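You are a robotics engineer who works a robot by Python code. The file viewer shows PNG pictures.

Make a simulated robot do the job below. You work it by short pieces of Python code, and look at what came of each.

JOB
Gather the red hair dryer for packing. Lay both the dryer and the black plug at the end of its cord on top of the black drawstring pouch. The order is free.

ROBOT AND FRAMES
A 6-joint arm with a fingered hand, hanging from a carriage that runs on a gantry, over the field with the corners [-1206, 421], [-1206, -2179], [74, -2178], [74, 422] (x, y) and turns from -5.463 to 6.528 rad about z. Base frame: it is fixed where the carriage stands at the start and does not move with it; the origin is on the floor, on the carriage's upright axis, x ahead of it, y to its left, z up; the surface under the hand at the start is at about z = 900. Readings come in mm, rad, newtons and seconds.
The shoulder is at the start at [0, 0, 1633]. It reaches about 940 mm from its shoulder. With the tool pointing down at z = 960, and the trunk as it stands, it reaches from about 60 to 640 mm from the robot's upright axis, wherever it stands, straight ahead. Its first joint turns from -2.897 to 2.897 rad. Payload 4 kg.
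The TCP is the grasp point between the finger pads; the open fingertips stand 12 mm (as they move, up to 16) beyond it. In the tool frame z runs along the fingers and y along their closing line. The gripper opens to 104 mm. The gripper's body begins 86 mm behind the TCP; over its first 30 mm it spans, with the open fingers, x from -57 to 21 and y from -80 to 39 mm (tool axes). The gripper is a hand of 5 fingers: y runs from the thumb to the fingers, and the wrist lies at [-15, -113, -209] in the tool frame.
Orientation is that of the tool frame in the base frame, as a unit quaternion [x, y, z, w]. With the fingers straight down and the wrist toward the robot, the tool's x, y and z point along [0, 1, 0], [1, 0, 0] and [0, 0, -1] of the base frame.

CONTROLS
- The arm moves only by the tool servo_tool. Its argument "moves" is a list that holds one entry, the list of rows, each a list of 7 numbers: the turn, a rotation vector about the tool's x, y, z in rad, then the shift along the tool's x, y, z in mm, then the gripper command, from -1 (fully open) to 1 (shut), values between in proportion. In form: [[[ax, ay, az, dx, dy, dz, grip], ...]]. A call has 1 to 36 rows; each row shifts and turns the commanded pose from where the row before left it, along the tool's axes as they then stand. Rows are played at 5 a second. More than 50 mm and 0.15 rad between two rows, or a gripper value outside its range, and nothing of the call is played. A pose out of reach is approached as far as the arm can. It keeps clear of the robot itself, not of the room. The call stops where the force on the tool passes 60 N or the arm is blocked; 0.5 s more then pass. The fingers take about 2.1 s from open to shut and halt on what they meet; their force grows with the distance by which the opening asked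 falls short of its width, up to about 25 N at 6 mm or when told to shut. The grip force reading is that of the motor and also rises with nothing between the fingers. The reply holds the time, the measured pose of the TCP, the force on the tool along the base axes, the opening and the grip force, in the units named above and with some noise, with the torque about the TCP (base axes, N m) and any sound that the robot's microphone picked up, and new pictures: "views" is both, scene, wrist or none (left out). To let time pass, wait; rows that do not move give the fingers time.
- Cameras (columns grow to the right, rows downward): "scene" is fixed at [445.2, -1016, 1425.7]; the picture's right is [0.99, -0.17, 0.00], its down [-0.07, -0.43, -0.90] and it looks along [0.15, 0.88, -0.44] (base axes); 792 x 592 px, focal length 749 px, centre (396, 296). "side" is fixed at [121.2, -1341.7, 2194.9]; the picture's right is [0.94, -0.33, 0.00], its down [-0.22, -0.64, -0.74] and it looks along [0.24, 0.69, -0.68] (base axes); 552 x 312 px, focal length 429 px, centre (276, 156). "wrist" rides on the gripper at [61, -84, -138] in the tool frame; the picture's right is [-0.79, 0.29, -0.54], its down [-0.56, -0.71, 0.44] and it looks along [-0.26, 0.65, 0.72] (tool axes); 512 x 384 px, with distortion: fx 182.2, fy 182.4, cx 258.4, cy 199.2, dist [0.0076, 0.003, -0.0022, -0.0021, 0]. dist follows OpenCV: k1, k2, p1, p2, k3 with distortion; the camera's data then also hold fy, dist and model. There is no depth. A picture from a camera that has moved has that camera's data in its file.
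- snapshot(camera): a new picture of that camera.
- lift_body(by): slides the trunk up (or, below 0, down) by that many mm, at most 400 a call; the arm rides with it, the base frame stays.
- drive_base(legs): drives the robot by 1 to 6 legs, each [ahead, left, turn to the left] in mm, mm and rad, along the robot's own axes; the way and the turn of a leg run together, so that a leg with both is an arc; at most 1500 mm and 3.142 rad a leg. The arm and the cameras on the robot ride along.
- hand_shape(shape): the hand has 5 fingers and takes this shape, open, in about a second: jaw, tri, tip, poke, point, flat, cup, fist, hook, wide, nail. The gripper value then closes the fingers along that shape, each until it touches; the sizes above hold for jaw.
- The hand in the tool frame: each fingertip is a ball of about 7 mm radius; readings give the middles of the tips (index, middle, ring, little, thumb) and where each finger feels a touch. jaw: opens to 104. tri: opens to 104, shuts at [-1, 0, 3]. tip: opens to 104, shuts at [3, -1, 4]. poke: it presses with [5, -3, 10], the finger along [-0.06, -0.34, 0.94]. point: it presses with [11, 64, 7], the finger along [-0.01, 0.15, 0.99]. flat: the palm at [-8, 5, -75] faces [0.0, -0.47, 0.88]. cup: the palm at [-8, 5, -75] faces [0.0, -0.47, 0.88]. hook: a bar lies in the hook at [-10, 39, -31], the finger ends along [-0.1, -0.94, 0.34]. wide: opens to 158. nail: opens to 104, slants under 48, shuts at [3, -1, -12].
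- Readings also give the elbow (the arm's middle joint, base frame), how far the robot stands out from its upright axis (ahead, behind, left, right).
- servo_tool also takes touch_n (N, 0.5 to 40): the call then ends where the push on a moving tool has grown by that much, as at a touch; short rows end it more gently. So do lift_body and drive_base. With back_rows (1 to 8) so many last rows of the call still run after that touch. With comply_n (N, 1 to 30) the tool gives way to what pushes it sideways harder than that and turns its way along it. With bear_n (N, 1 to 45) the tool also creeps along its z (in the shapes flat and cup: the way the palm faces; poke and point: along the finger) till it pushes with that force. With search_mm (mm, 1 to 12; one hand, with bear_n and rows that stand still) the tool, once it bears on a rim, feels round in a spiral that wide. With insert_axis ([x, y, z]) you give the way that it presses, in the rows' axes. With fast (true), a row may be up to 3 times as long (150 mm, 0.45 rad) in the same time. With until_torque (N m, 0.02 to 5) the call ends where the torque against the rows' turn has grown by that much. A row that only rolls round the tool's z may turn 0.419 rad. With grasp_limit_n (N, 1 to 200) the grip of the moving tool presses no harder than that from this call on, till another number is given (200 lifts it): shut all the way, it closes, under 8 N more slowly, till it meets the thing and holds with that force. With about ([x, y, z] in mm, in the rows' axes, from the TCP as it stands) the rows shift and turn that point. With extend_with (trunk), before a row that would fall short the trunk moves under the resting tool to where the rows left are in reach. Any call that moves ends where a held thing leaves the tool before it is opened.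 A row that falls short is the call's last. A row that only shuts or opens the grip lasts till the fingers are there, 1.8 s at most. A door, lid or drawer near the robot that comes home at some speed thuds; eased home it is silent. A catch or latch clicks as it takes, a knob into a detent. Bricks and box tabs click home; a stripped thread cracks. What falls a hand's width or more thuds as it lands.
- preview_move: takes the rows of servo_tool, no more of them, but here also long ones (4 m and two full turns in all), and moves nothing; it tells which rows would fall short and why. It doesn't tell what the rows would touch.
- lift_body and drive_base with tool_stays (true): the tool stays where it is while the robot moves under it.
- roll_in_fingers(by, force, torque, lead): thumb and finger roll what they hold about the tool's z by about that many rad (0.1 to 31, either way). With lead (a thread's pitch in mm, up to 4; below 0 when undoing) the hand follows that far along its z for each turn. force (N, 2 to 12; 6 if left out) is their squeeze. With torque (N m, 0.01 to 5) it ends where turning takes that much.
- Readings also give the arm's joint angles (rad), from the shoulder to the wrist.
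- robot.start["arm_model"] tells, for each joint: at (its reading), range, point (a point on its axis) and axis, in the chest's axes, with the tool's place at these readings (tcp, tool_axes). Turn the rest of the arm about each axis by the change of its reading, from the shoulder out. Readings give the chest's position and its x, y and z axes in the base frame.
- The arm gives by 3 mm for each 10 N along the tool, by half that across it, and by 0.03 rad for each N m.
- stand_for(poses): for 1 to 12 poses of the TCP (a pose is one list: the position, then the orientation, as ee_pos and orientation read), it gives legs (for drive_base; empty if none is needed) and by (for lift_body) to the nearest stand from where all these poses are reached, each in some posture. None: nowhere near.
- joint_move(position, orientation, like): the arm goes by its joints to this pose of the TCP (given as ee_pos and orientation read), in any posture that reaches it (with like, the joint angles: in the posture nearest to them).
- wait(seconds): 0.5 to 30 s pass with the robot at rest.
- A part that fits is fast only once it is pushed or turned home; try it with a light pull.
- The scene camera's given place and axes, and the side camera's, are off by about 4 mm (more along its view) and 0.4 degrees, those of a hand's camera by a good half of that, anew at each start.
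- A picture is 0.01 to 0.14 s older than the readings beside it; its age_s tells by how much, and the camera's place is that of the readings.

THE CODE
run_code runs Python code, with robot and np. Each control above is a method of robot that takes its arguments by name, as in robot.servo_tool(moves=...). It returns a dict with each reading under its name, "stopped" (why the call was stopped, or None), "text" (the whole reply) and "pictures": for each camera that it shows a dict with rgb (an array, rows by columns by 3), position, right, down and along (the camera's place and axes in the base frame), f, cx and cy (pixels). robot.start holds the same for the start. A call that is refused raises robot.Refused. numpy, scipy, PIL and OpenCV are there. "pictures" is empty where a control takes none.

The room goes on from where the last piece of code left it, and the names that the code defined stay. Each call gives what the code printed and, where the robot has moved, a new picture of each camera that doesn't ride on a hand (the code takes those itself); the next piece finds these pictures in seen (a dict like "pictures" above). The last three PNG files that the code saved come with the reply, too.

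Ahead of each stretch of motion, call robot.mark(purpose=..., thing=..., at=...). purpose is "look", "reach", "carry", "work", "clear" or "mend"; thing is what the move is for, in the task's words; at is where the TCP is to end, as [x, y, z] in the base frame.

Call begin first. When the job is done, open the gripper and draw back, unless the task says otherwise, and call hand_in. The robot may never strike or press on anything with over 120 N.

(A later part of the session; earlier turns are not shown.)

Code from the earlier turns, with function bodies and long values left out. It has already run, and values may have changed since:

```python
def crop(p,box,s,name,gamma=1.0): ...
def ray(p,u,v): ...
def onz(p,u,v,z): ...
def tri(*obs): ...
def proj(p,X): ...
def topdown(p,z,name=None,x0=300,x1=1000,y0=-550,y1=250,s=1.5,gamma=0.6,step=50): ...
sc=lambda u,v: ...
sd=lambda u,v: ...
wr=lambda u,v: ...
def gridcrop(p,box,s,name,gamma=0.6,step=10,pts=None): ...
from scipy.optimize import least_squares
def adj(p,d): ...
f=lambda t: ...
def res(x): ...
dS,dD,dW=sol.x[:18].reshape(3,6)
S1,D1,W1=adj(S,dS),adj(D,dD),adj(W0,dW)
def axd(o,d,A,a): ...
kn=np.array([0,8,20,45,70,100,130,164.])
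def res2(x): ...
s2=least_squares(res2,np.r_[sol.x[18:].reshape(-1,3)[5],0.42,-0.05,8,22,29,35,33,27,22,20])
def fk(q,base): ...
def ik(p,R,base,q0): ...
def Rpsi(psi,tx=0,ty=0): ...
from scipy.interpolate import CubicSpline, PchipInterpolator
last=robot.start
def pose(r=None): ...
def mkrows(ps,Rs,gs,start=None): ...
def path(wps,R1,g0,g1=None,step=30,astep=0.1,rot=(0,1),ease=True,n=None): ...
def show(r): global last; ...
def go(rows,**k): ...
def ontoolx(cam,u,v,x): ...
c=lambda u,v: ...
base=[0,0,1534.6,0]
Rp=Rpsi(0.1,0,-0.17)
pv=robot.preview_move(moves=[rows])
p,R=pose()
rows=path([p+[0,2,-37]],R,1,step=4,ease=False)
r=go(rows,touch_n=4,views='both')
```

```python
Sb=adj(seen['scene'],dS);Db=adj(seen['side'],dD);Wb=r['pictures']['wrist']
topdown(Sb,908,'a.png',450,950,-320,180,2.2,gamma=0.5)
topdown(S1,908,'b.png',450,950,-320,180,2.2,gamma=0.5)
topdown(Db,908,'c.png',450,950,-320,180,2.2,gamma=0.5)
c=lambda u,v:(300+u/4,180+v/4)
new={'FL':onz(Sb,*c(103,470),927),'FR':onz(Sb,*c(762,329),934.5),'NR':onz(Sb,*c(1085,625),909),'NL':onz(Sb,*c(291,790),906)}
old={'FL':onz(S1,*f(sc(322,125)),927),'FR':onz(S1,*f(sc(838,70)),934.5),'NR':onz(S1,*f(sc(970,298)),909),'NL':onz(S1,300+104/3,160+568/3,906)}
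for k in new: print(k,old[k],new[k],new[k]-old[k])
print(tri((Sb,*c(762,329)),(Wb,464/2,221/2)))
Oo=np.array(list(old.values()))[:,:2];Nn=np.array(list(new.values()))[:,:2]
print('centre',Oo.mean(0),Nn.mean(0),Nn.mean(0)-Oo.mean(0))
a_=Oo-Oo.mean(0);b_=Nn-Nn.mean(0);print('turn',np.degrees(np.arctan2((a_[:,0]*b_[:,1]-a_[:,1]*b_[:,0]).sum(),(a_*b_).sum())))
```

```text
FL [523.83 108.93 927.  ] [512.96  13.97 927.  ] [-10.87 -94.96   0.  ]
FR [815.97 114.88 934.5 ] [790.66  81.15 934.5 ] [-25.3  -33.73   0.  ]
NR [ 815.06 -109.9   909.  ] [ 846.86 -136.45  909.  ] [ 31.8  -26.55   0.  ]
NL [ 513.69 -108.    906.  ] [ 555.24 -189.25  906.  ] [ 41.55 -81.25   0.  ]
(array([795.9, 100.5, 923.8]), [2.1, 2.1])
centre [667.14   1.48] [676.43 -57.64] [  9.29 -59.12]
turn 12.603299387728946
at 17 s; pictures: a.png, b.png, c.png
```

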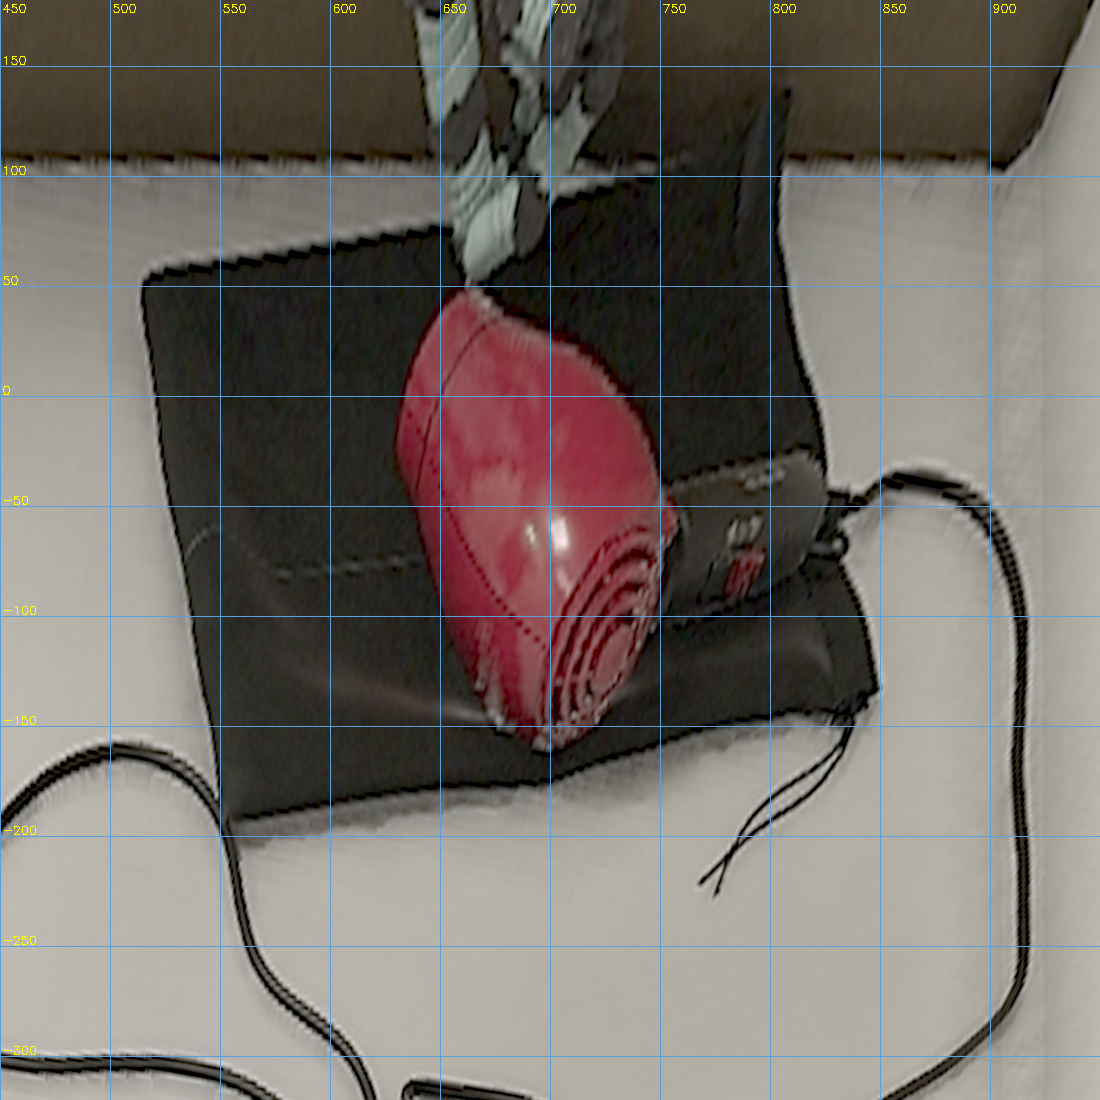

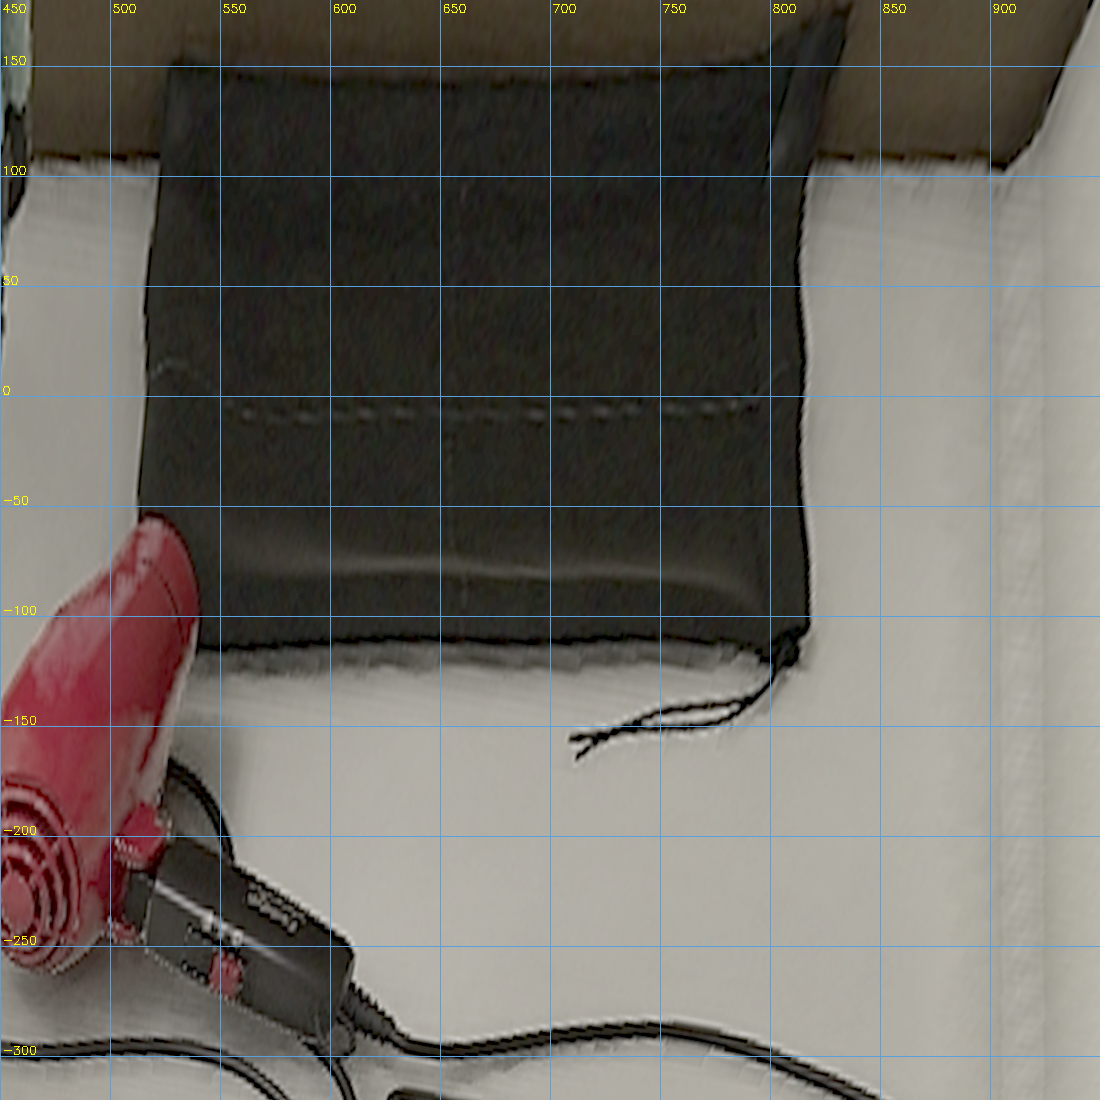

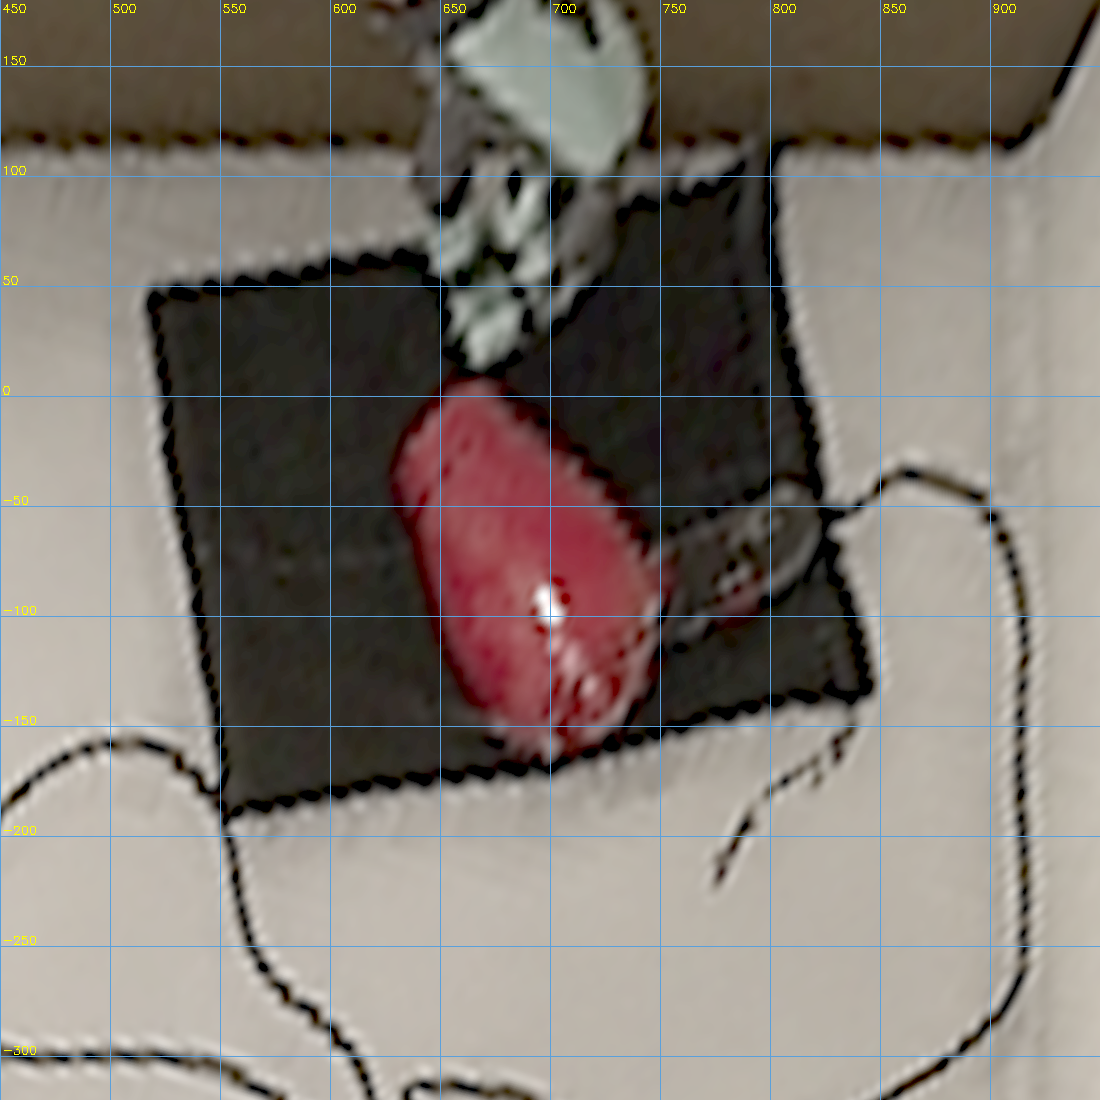

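```python
gridcrop(Sb,(395,275,575,375),7,'a.png',gamma=0.5)
gridcrop(Wb,(235,235,375,315),9,'b.png',gamma=0.5)
gridcrop(Db,(275,130,350,180),16,'c.png',gamma=0.5)
```

```text
at 17 s; pictures: a.png, b.png, c.png
```

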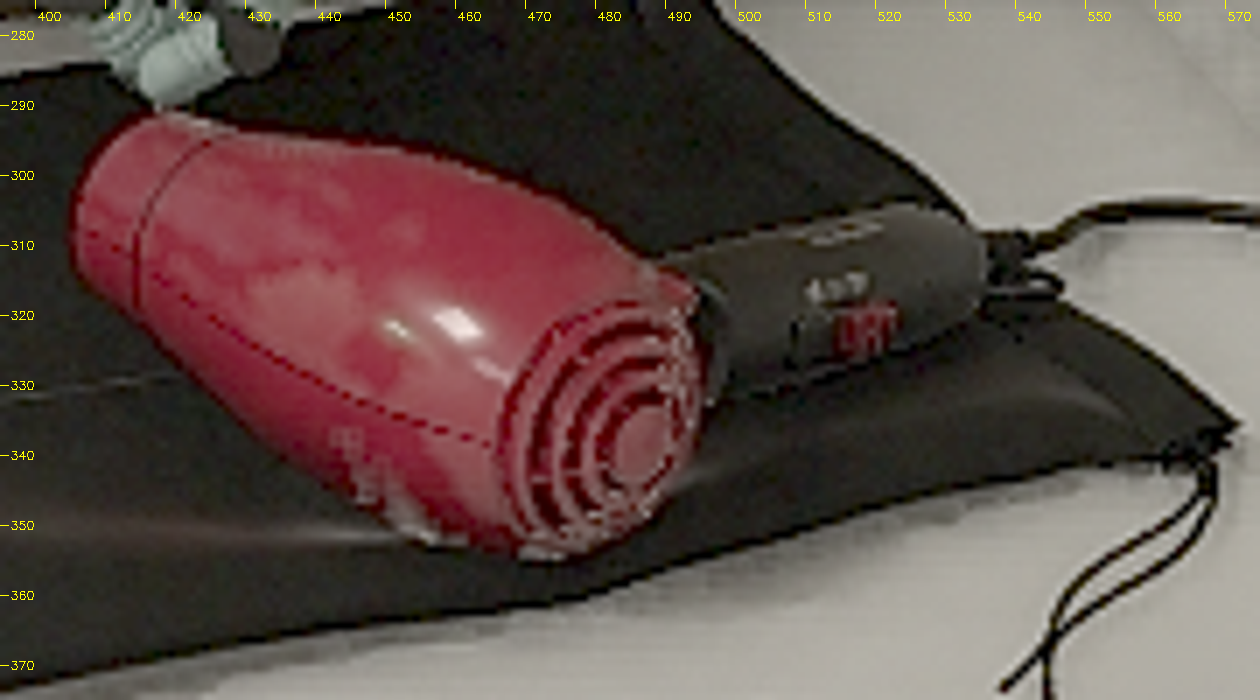

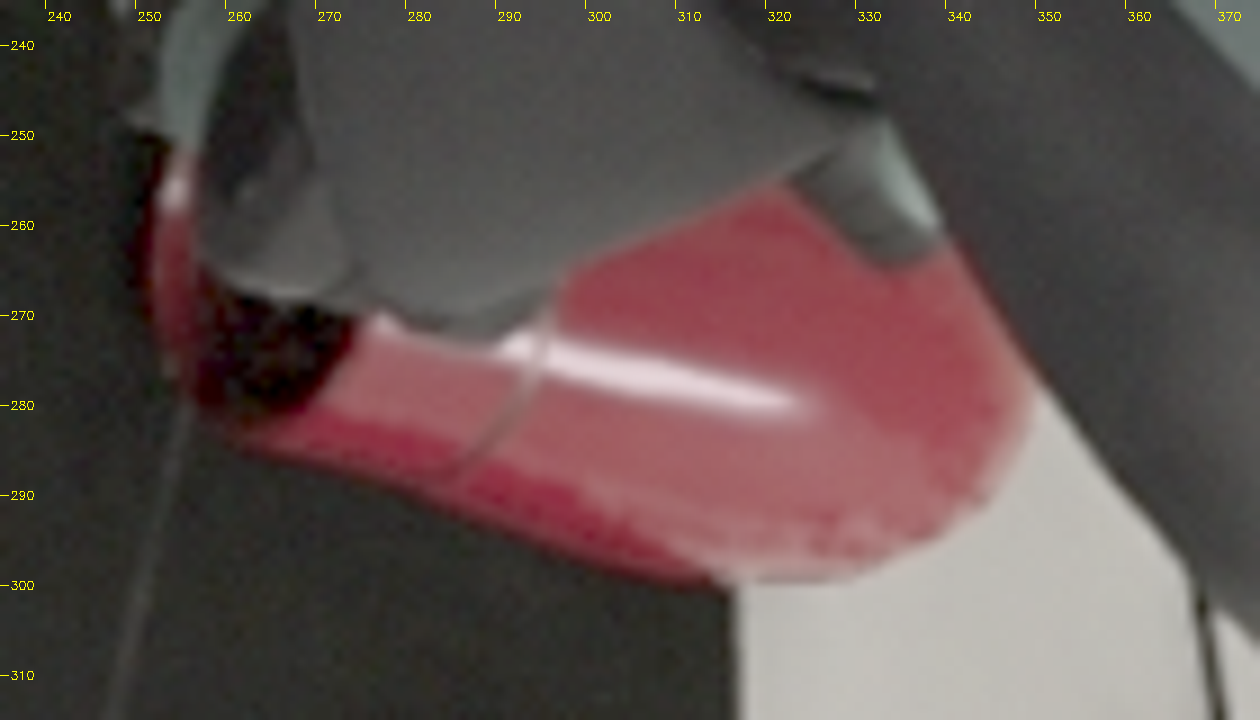

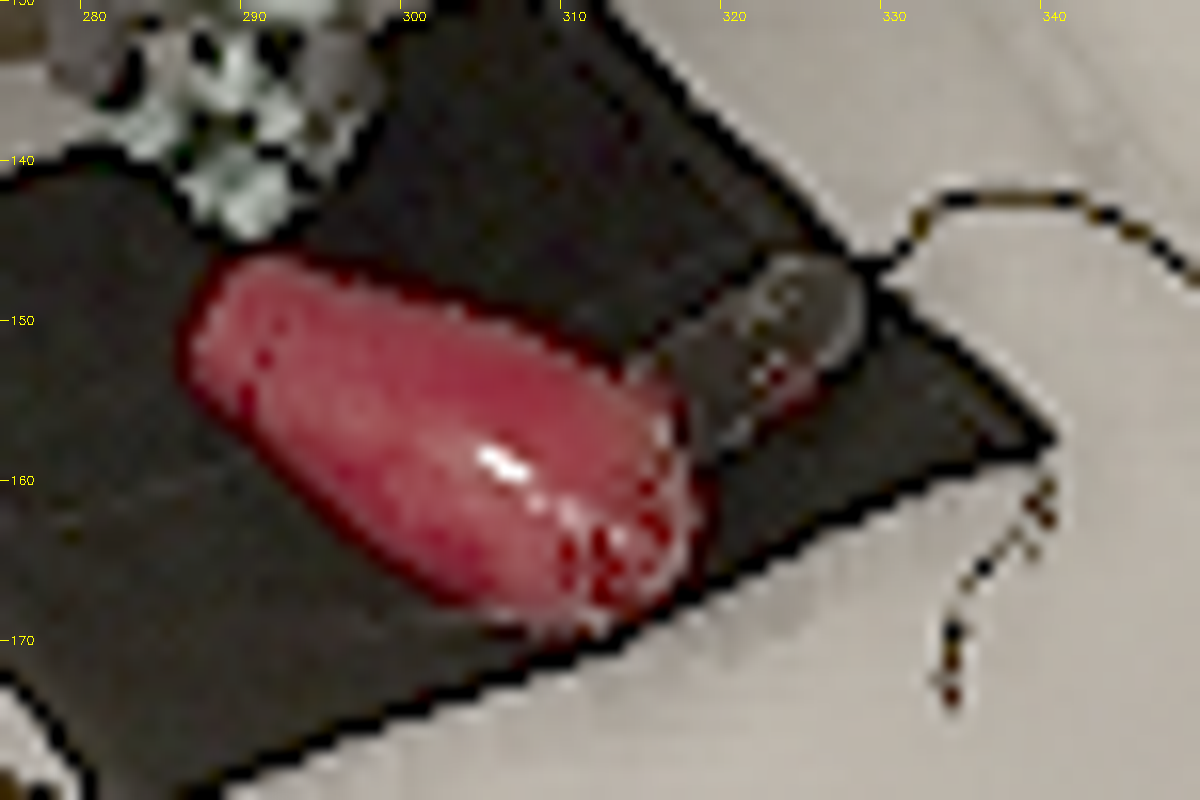

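```python
radf=PchipInterpolator(kn,s2.x[5:]);ts2=np.arange(0,149,1.5);rad2=radf(ts2)
def axis_of(x): return np.array([-np.sin(x[3])*np.cos(x[4]),np.cos(x[3])*np.cos(x[4]),np.sin(x[4])])
def fitbarrel(obs,grille,x0):
    def rs(x):
        A_=x[:3];a=axis_of(x);o_=[]
        for cam,sil,w in obs:
            for uv in sil:
                o,d=ray(cam,*uv);C=A_+ts2[:,None]*a;tt=((C-o)@a)/(d@a);Q=o+tt[:,None]*d
                o_.append(w*np.min(np.linalg.norm(Q-C,axis=1)-rad2))
        for cam,uv in grille: o_+=list((proj(cam,A_)-uv)*1.5)
        return np.array(o_)
    s=least_squares(rs,x0);return s.x,s.fun
obs=[(Sb,[(425,292.8),(440,294.3),(455,297),(470,302.5),(482,309),(412,319.5),(425,331),(440,344),(455,352.5),(470,355),(405,308),(410,295.5)],1),
(Wb,[(265,285),(280,289.5),(295,296),(310,299.8),(325,299.8),(338,295),(346,287),(349.5,279),(252,262),(255,277)],1),
(Db,[(297,147.3),(305,149.6),(311,152.3),(290,156.5),(296,162.5),(302,167)],0.5)]
xb,fu=fitbarrel(obs,[(Sb,(486.5,338.5))],[715,-165,938,0.6,0]);print(xb,fu)
A2=xb[:3];ax2=axis_of(xb);hd2=np.array([ax2[1],-ax2[0],0]);hd2/=np.linalg.norm(hd2)
G2=A2+78*ax2;print('G2',G2,'nozzle',A2+148*ax2)
sw=tri((Sb,518.5,322),(Db,324.3,155))[0];print(sw,(sw-A2)@ax2,(sw-A2)@hd2)
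for Tp,psi in ((G2,xb[3]),(G2+[-15,50,0],xb[3]-0.2),([640,-10,945],0.2)):
    Rp=Rpsi(psi,0,-0.17);q,e=ik(np.array(Tp),Rp,base,last['joint angles']);T,ps=fk(q,base)
    print(psi,round(e,1),q,ps[3:].round(0).tolist(),'cam',(Tp+Rp@[61,-84,-138]).round(0))
gridcrop(Sb,(395,275,575,375),7,'a.png',gamma=0.5,pts=[A2+t*ax2 for t in range(0,150,10)])
```

```text
[ 712.16 -167.99  935.32    0.51   -0.03] [ 0.72  1.63  1.58  1.51  1.8   1.49  0.26  1.13  1.53  0.35 -1.27 -1.45 -0.02  0.42  1.58  1.77  1.59  0.16 -1.33 -1.81  0.37 -1.14  1.33  0.94  1.01  0.82
  1.3   1.75 -0.27  1.02]
G2 [ 673.81 -100.1   933.12] nozzle [639.4  -39.18 931.14]
[ 774.  -116.1  928. ] 14.96998365388141 79.36622020662193
0.5141571130666499 2.3 [ 0.29  0.88  0.    0.2  -0.38 -0.47 -0.57] [[301.0, -89.0, 1325.0], [493.0, -146.0, 1177.0], [562.0, -136.0, 1143.0], [604.0, -124.0, 1088.0]] cam [ 560.  -69. 1059.]
0.3141571130666499 0.0 [ 0.15  0.59  0.    0.79 -0.2  -0.71 -0.34] [[237.0, -35.0, 1242.0], [468.0, -70.0, 1157.0], [545.0, -66.0, 1142.0], [588.0, -62.0, 1087.0]] cam [ 553.    3. 1059.]
0.2 0.0 [ 0.02  0.47  0.    1.02 -0.   -0.83 -0.28] [[205.0, -5.0, 1217.0], [447.0, -11.0, 1160.0], [525.0, -12.0, 1154.0], [568.0, -13.0, 1099.0]] cam [ 541.   55. 1071.]
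at 17 s; pictures: a.png
```

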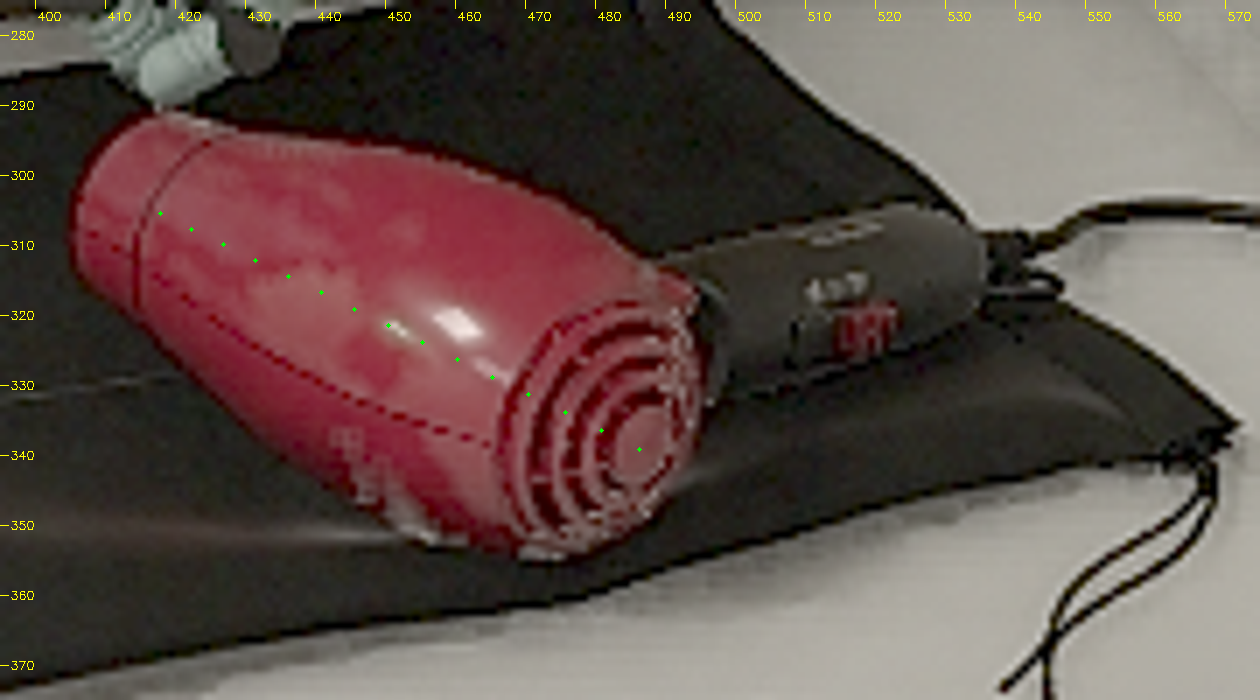

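```python
def dframe(c,psi): # c: xy of barrel point t=55
    a=np.array([-np.sin(psi),np.cos(psi)]);h=np.array([np.cos(psi),np.sin(psi)])
    return lambda t,hh:np.array(c)+(t-55)*a+hh*h
c0=(A2+55*ax2)[:2];psi0=xb[3]
F0=dframe(c0,psi0);F1=dframe([656,-62],0.31)
keys={'pstart':([*F0(-16,25.3),934],psi0+0.22),'pend':([*F1(-1.2,25.3),934],0.31+0.22),'plug':([693,-490,900],-0.25),'plug2':([693,-490,900],0.0),'plugpl':([560,-10,912],1.0),'plugpl2':([560,-10,912],1.3)}
for base_ in ([68,-220,1534,0],[68,-280,1534,0],[68,-250,1490,0]):
    print(base_)
    for k,(p_,psi) in keys.items():
        q,e=ik(np.array(p_),Rpsi(psi),base_,last['joint angles']);T,ps=fk(q,base_)
        print('  ',k,np.round(p_),round(e,1),q,ps[3:].round(0).tolist())
q,e=ik(np.array([650,-20,1000]),Rpsi(0.5),base,last['joint angles']);print(q,e)
```

```text
[68, -220, 1534, 0]
   pstart [ 742. -169.  934.] 17.0 [ 0.11  0.9   0.    0.19 -0.5  -0.51 -0.45] [[383.0, -255.0, 1329.0], [582.0, -278.0, 1181.0], [646.0, -247.0, 1149.0], [681.0, -222.0, 1094.0]]
   pend [ 697. -108.  934.] 0.0 [-0.02  0.57  0.    0.82 -0.42 -0.76 -0.12] [[302.0, -216.0, 1238.0], [537.0, -211.0, 1156.0], [607.0, -178.0, 1143.0], [643.0, -157.0, 1087.0]]
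   plug [ 693 -490  900] 8.1 [ 0.48  0.83  0.    0.21 -0.14 -0.39 -0.13] [[336.0, -360.0, 1307.0], [507.0, -449.0, 1151.0], [572.0, -470.0, 1112.0], [613.0, -482.0, 1057.0]]
   plug2 [ 693 -490  900] 19.2 [ 0.54  0.84  0.    0.21 -0.31 -0.41 -0.31] [[329.0, -375.0, 1310.0], [496.0, -474.0, 1154.0], [563.0, -487.0, 1116.0], [607.0, -490.0, 1061.0]]
   plugpl [560 -10 912] 0.0 [-0.11  0.33  0.    1.13 -0.79 -0.85 -0.13] [[224.0, -202.0, 1191.0], [463.0, -175.0, 1127.0], [511.0, -114.0, 1121.0], [534.0, -78.0, 1065.0]]
   plugpl2 [560 -10 912] 0.0 [-0.06  0.48  0.    0.88 -1.   -0.83 -0.3 ] [[275.0, -207.0, 1219.0], [507.0, -192.0, 1130.0], [544.0, -123.0, 1121.0], [555.0, -83.0, 1065.0]]
[68, -280, 1534, 0]
   pstart [ 742. -169.  934.] 15.3 [ 0.01  0.89  0.    0.19 -0.44 -0.49 -0.4 ] [[385.0, -282.0, 1328.0], [585.0, -284.0, 1181.0], [648.0, -250.0, 1148.0], [682.0, -224.0, 1093.0]]
   pend [ 697. -108.  934.] 0.0 [-0.14  0.59  0.    0.78 -0.31 -0.74 -0.1 ] [[307.0, -246.0, 1243.0], [538.0, -212.0, 1158.0], [607.0, -178.0, 1143.0], [643.0, -157.0, 1087.0]]
   plug [ 693 -490  900] 0.0 [ 0.38  0.65  0.    0.56 -0.09 -0.57 -0.05] [[307.0, -376.0, 1258.0], [509.0, -456.0, 1136.0], [579.0, -476.0, 1109.0], [620.0, -487.0, 1053.0]]
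   plug2 [ 693 -490  900] 0.7 [ 0.45  0.82  0.    0.21 -0.29 -0.42 -0.25] [[339.0, -412.0, 1306.0], [511.0, -496.0, 1148.0], [579.0, -504.0, 1109.0], [621.0, -505.0, 1054.0]]
   plugpl [560 -10 912] 0.0 [-0.26  0.37  0.    1.08 -0.65 -0.83 -0.12] [[232.0, -236.0, 1197.0], [464.0, -175.0, 1129.0], [511.0, -114.0, 1121.0], [534.0, -78.0, 1065.0]]
   plugpl2 [560 -10 912] 0.0 [-0.2   0.52  0.    0.82 -0.88 -0.8  -0.3 ] [[282.0, -237.0, 1226.0], [508.0, -192.0, 1133.0], [544.0, -123.0, 1121.0], [555.0, -83.0, 1065.0]]
[68, -250, 1490, 0]
   pstart [ 742. -169.  934.] 0.0 [ 0.08  0.93  0.    0.25 -0.57 -0.62 -0.35] [[391.0, -276.0, 1296.0], [604.0, -294.0, 1168.0], [668.0, -257.0, 1143.0], [699.0, -228.0, 1087.0]]
   pend [ 697. -108.  934.] 0.0 [-0.07  0.55  0.    1.   -0.45 -0.9  -0.02] [[295.0, -234.0, 1188.0], [539.0, -217.0, 1145.0], [607.0, -178.0, 1143.0], [643.0, -157.0, 1087.0]]
   plug [ 693 -490  900] 0.0 [ 0.44  0.62  0.    0.77 -0.15 -0.74 -0.05] [[293.0, -355.0, 1205.0], [505.0, -455.0, 1123.0], [579.0, -476.0, 1109.0], [620.0, -487.0, 1053.0]]
   plug2 [ 693 -490  900] 0.0 [ 0.51  0.71  0.    0.59 -0.39 -0.68 -0.17] [[306.0, -385.0, 1230.0], [504.0, -497.0, 1128.0], [580.0, -505.0, 1109.0], [622.0, -505.0, 1053.0]]
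   plugpl [560 -10 912] 0.0 [-0.17  0.34  0.    1.26 -0.86 -0.95  0.04] [[228.0, -223.0, 1149.0], [471.0, -181.0, 1120.0], [511.0, -114.0, 1121.0], [534.0, -78.0, 1065.0]]
   plugpl2 [560 -10 912] 0.0 [-0.12  0.49  0.    1.02 -1.11 -0.9  -0.09] [[276.0, -225.0, 1176.0], [518.0, -197.0, 1123.0], [544.0, -123.0, 1121.0], [555.0, -83.0, 1065.0]]
[ 0.25  0.66  0.    0.87 -0.71 -0.89 -0.04] 1.9766526340346523e-13
at 17 s; pictures: none, as the robot has not moved
```

```python
ps0=F0(-20,25.3)
robot.mark(purpose='mend',thing='black drawstring pouch with the dryer on it',at=[float(ps0[0]),float(ps0[1]),934])
p,R=pose()
rows=path([p+[0,0,35],[648,-14,1035]],Rpsi(0.5),0.6,0.15,step=22,rot=(0.25,1))
r=go(rows)
show(robot.drive_base(legs=[[68,-280,0]]))
show(robot.lift_body(by=-90))
wp=robot.snapshot(camera='wrist')['pictures']['wrist'];Wc=wp
gridcrop(Wc,(0,0,512,384),3,'a.png',gamma=0.55,step=20,pts=[A2+t*ax2 for t in range(0,150,10)])
```

```text
time: 19.5
ee_pos: [647.4, -11.8, 1035.6]
orientation: [0.511, 0.859, -0.004, -0.001]
contact_force: [0.5, -0.6, -0.3]
torque: [-0.02, 0.02, -0.04]
gripper_width: 40.5
gripper_force: 0.0
shape: tri
fingertips: [[7.3, 28.4, 4.0], [-10.6, 28.0, 3.7], [-26.2, -6.7, -54.0], [-42.1, -10.1, -62.0], [-0.6, -29.7, 2.7]]
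joint angles: [0.241, 0.654, 0.0, 0.997, -0.819, -0.99, 0.096]
elbow: [252.8, -63.6, 1257.2]
joints allow a turn about the tool's z of: [1.571, -0.349]
trunk travel left (down, up): [-485.0, 113.0]
robot x, y, heading: [-3.2, 5.9, 0.004]
stands out: [714.0, 94.0, 94.0, 174.0]
chest position: [-0.1, -0.1, 1534.6]
chest axes: [[1.0, 0.0, -0.0001], [0.0, 1.0, 0.0], [0.0001, 0.0, 1.0]]
time: 21.6
ee_pos: [715.9, -291.7, 1034.9]
orientation: [0.512, 0.859, -0.003, -0.002]
contact_force: [-0.2, 0.5, -0.7]
torque: [0.0, -0.02, 0.01]
gripper_width: 44.9
gripper_force: 0.0
shape: tri
fingertips: [[8.6, 29.2, 4.2], [-9.3, 30.1, 4.1], [-26.2, -6.7, -54.0], [-42.1, -10.1, -62.0], [-0.6, -30.4, 3.2]]
joint angles: [0.243, 0.654, 0.0, 0.995, -0.817, -0.99, 0.098]
elbow: [319.8, -337.7, 1257.0]
trunk travel left (down, up): [-485.0, 113.0]
robot x, y, heading: [64.7, -279.3, 0.002]
stands out: [715.0, 94.0, 94.0, 174.0]
chest position: [67.8, -277.9, 1535.4]
chest axes: [[1.0, 0.0, 0.0], [0.0, 1.0, 0.0001], [0.0, -0.0001, 1.0]]
time: 23.3
ee_pos: [717.0, -293.4, 945.1]
orientation: [0.512, 0.859, -0.003, -0.002]
contact_force: [0.2, -0.1, -0.2]
torque: [0.01, 0.0, 0.01]
gripper_width: 44.9
gripper_force: 0.0
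shape: tri
fingertips: [[8.6, 29.2, 4.2], [-9.3, 30.1, 4.1], [-26.2, -6.7, -54.0], [-42.1, -10.1, -62.0], [-0.6, -30.4, 3.2]]
joint angles: [0.243, 0.654, 0.0, 0.993, -0.815, -0.988, 0.094]
elbow: [314.2, -340.8, 1173.9]
trunk travel left (down, up): [-395.0, 203.0]
robot x, y, heading: [68.7, -279.8, 0.003]
stands out: [715.0, 94.0, 94.0, 174.0]
chest position: [67.8, -278.2, 1444.0]
chest axes: [[1.0, -0.0001, -0.0001], [0.0001, 1.0, 0.0], [0.0001, 0.0, 1.0]]
at 23 s; pictures: scene, side, a.png
```

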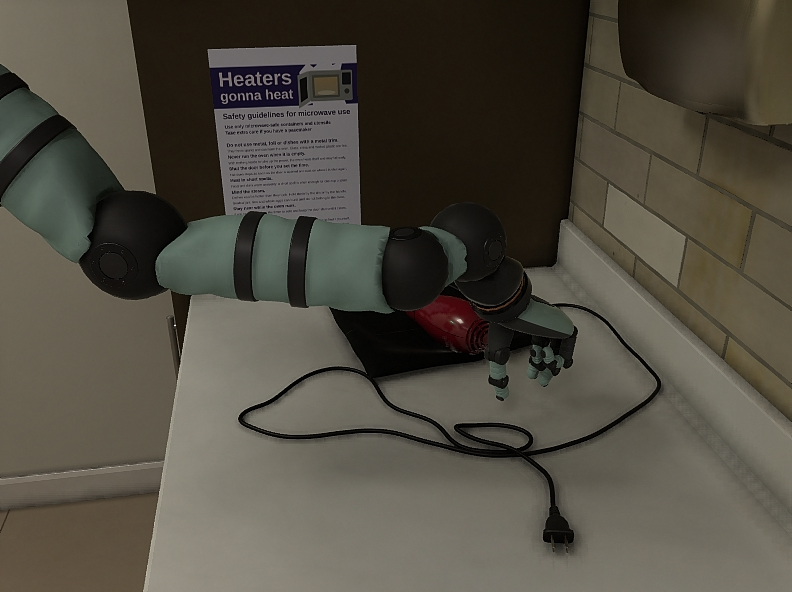

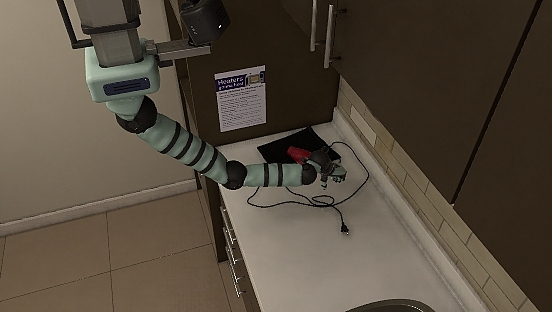

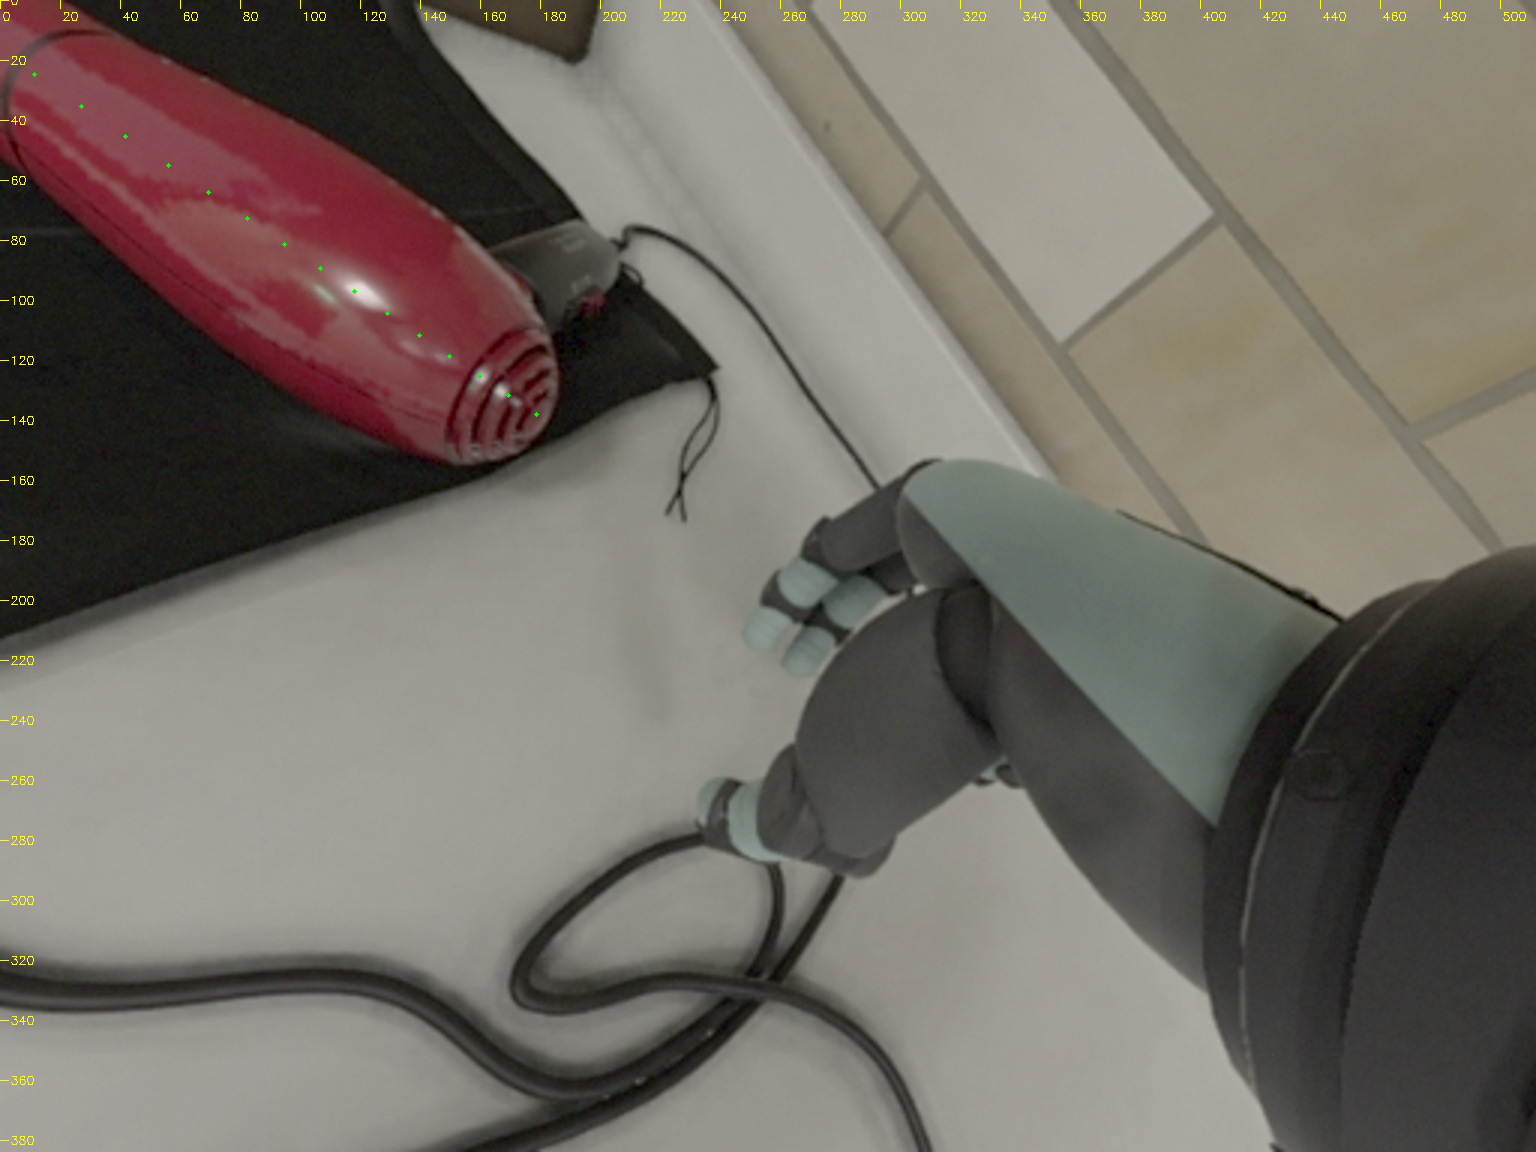

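```python
for n,a_,b_ in (('switch',(518.5,322),(197,101.5)),('logo',(515.5,308.3),(190,81)),('marks',(514.5,316),(193.5,95.5))):
    X_,e=tri((Sb,*a_),(Wc,*b_));print(n,X_,e,(X_-A2)@ax2,(X_-A2)@hd2)
base=[68,-278,1444,0]
ps0=F0(-14,24.5)
rows=path([[*F0(-55,15),937],[*ps0,935]],Rpsi(psi0+0.22),0.15,step=22,rot=(0,0.8))
pv=robot.preview_move(moves=[rows]);print(pv['text'])
if 'every row is in reach' in pv['text']:
    r=go(rows,views='both')
    crop(r['pictures']['scene'],(380,230,620,400),5,'a.png',0.55)
    crop(r['pictures']['wrist'],(130,100,380,350),4,'b.png',0.5)
```

```text
switch [ 778.3 -104.2  920.4] [1.1, 1.1] 23.428355028371534 88.96269601102043
logo [782.  -77.  927.9] [1.6, 1.6] 45.071018829815344 105.56130434853365
marks [ 771.9 -102.5  928.9] [2.0, 2.0] 27.81377622329993 84.22622949645663
every row is in reach
fingertips at the last pose, as now bent (base frame): [[756.0, -140.0, 931.0], [768.0, -154.0, 931.0], [752.0, -190.0, 990.0], [761.0, -203.0, 997.0], [717.0, -186.0, 932.0]]
time: 25.3
ee_pos: [738.7, -165.8, 936.1]
orientation: [0.408, 0.913, -0.002, -0.001]
contact_force: [0.4, 0.1, 0.9]
torque: [0.01, 0.01, 0.0]
gripper_width: 44.9
gripper_force: 0.1
shape: tri
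fingertips: [[8.6, 29.2, 4.2], [-9.3, 30.1, 4.1], [-26.2, -6.7, -54.0], [-42.1, -10.1, -62.0], [-0.6, -30.4, 3.2]]
joint angles: [0.04, 0.798, 0.0, 0.684, -0.698, -0.862, -0.093]
elbow: [362.7, -293.1, 1208.5]
joints allow a turn about the tool's z of: [1.396, -0.175]
trunk travel left (down, up): [-395.0, 203.0]
robot x, y, heading: [68.7, -279.8, 0.003]
stands out: [733.0, 94.0, 163.0, 101.0]
chest position: [67.9, -278.2, 1444.0]
chest axes: [[1.0, -0.0001, 0.0], [0.0001, 1.0, 0.0], [0.0, 0.0, 1.0]]
at 25 s; pictures: scene, side, a.png, b.png
```

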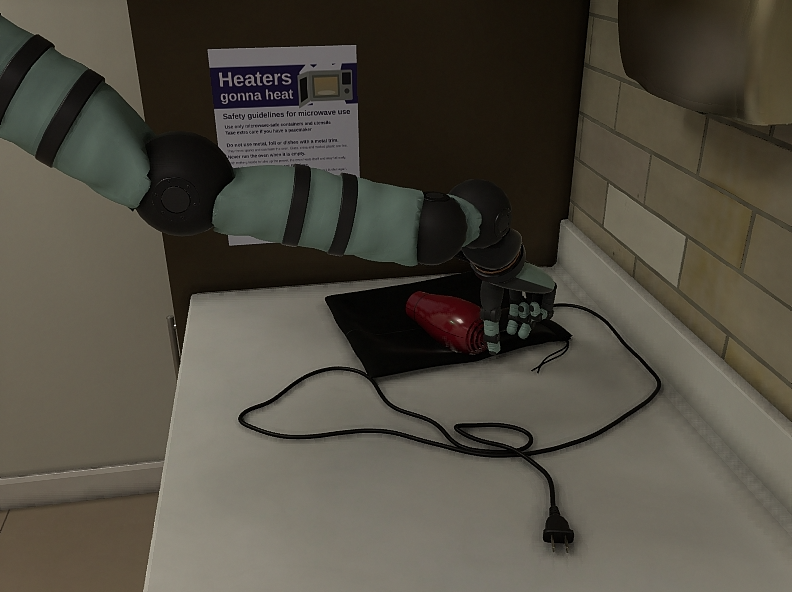

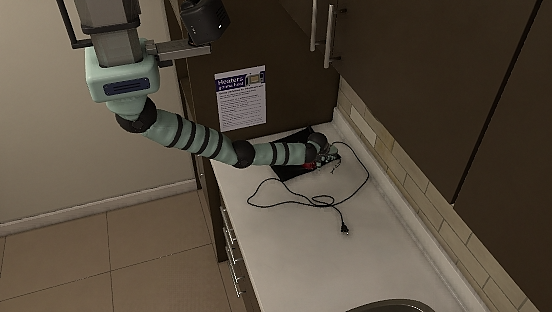

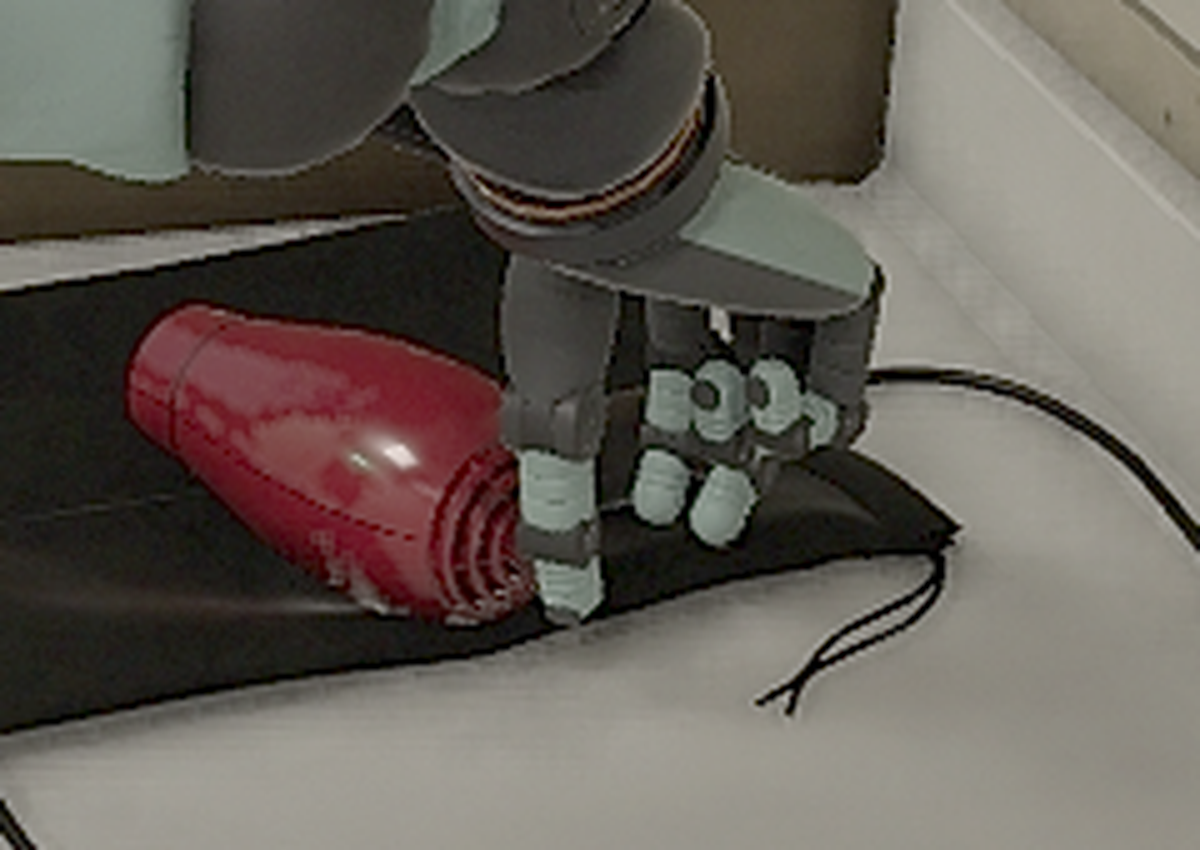

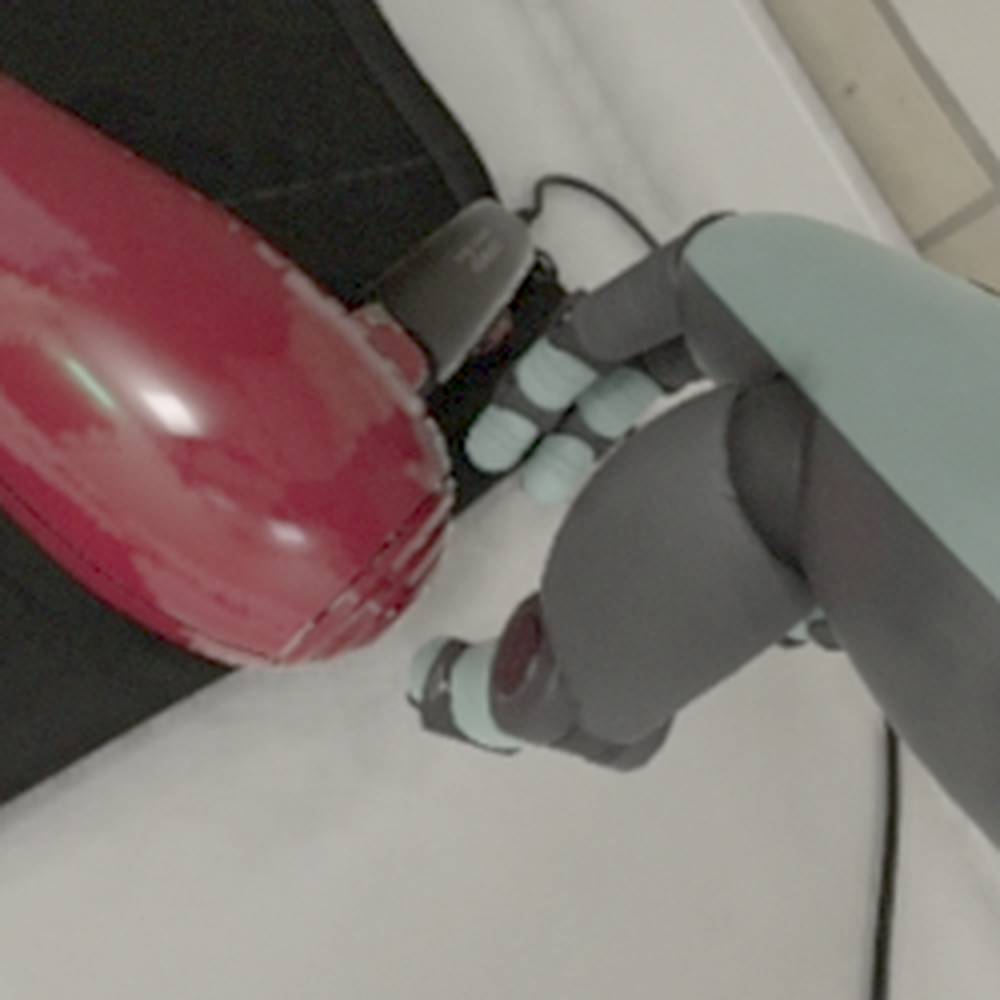

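```python
Fm=dframe(c0+0.65*(np.array([656,-62])-c0),psi0-0.13)
pm=Fm(-1.2,24.5)
robot.mark(purpose='mend',thing='black drawstring pouch with the dryer on it',at=[float(pm[0]),float(pm[1]),932])
rows=path([[*F0(-2,24.5),932],[*pm,932]],Rpsi(psi0+0.22-0.13),0.15,step=5,rot=(0.22,1),ease=False)
r=go(rows,touch_n=10,views='both')
crop(r['pictures']['scene'],(300,230,620,400),4,'a.png',0.55)
crop(r['pictures']['wrist'],(0,0,400,384),3,'b.png',0.5)
```

```text
time: 28.1
ee_pos: [711.6, -127.0, 931.0]
orientation: [0.462, 0.887, 0.002, 0.0]
contact_force: [-0.3, -0.4, 0.6]
torque: [-0.01, -0.01, 0.02]
gripper_width: 44.6
gripper_force: 0.0
shape: tri
fingertips: [[8.6, 29.2, 4.2], [-9.3, 30.1, 4.1], [-26.2, -6.7, -54.0], [-42.1, -10.1, -62.0], [-0.6, -30.4, 3.2]]
touch: [-, -, -, -, [7.4, -27.9, -1.8]]
joint angles: [-0.056, 0.621, 0.0, 1.0, -0.595, -0.962, 0.049]
elbow: [315.1, -263.8, 1159.6]
joints allow a turn about the tool's z of: [1.396, -0.349]
trunk travel left (down, up): [-395.0, 203.0]
robot x, y, heading: [68.7, -279.8, 0.003]
stands out: [707.0, 94.0, 199.0, 101.0]
chest position: [67.9, -278.2, 1444.0]
chest axes: [[1.0, 0.0, 0.0], [0.0, 1.0, -0.0001], [0.0, 0.0001, 1.0]]
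at 28 s; pictures: scene, side, a.png, b.png
```

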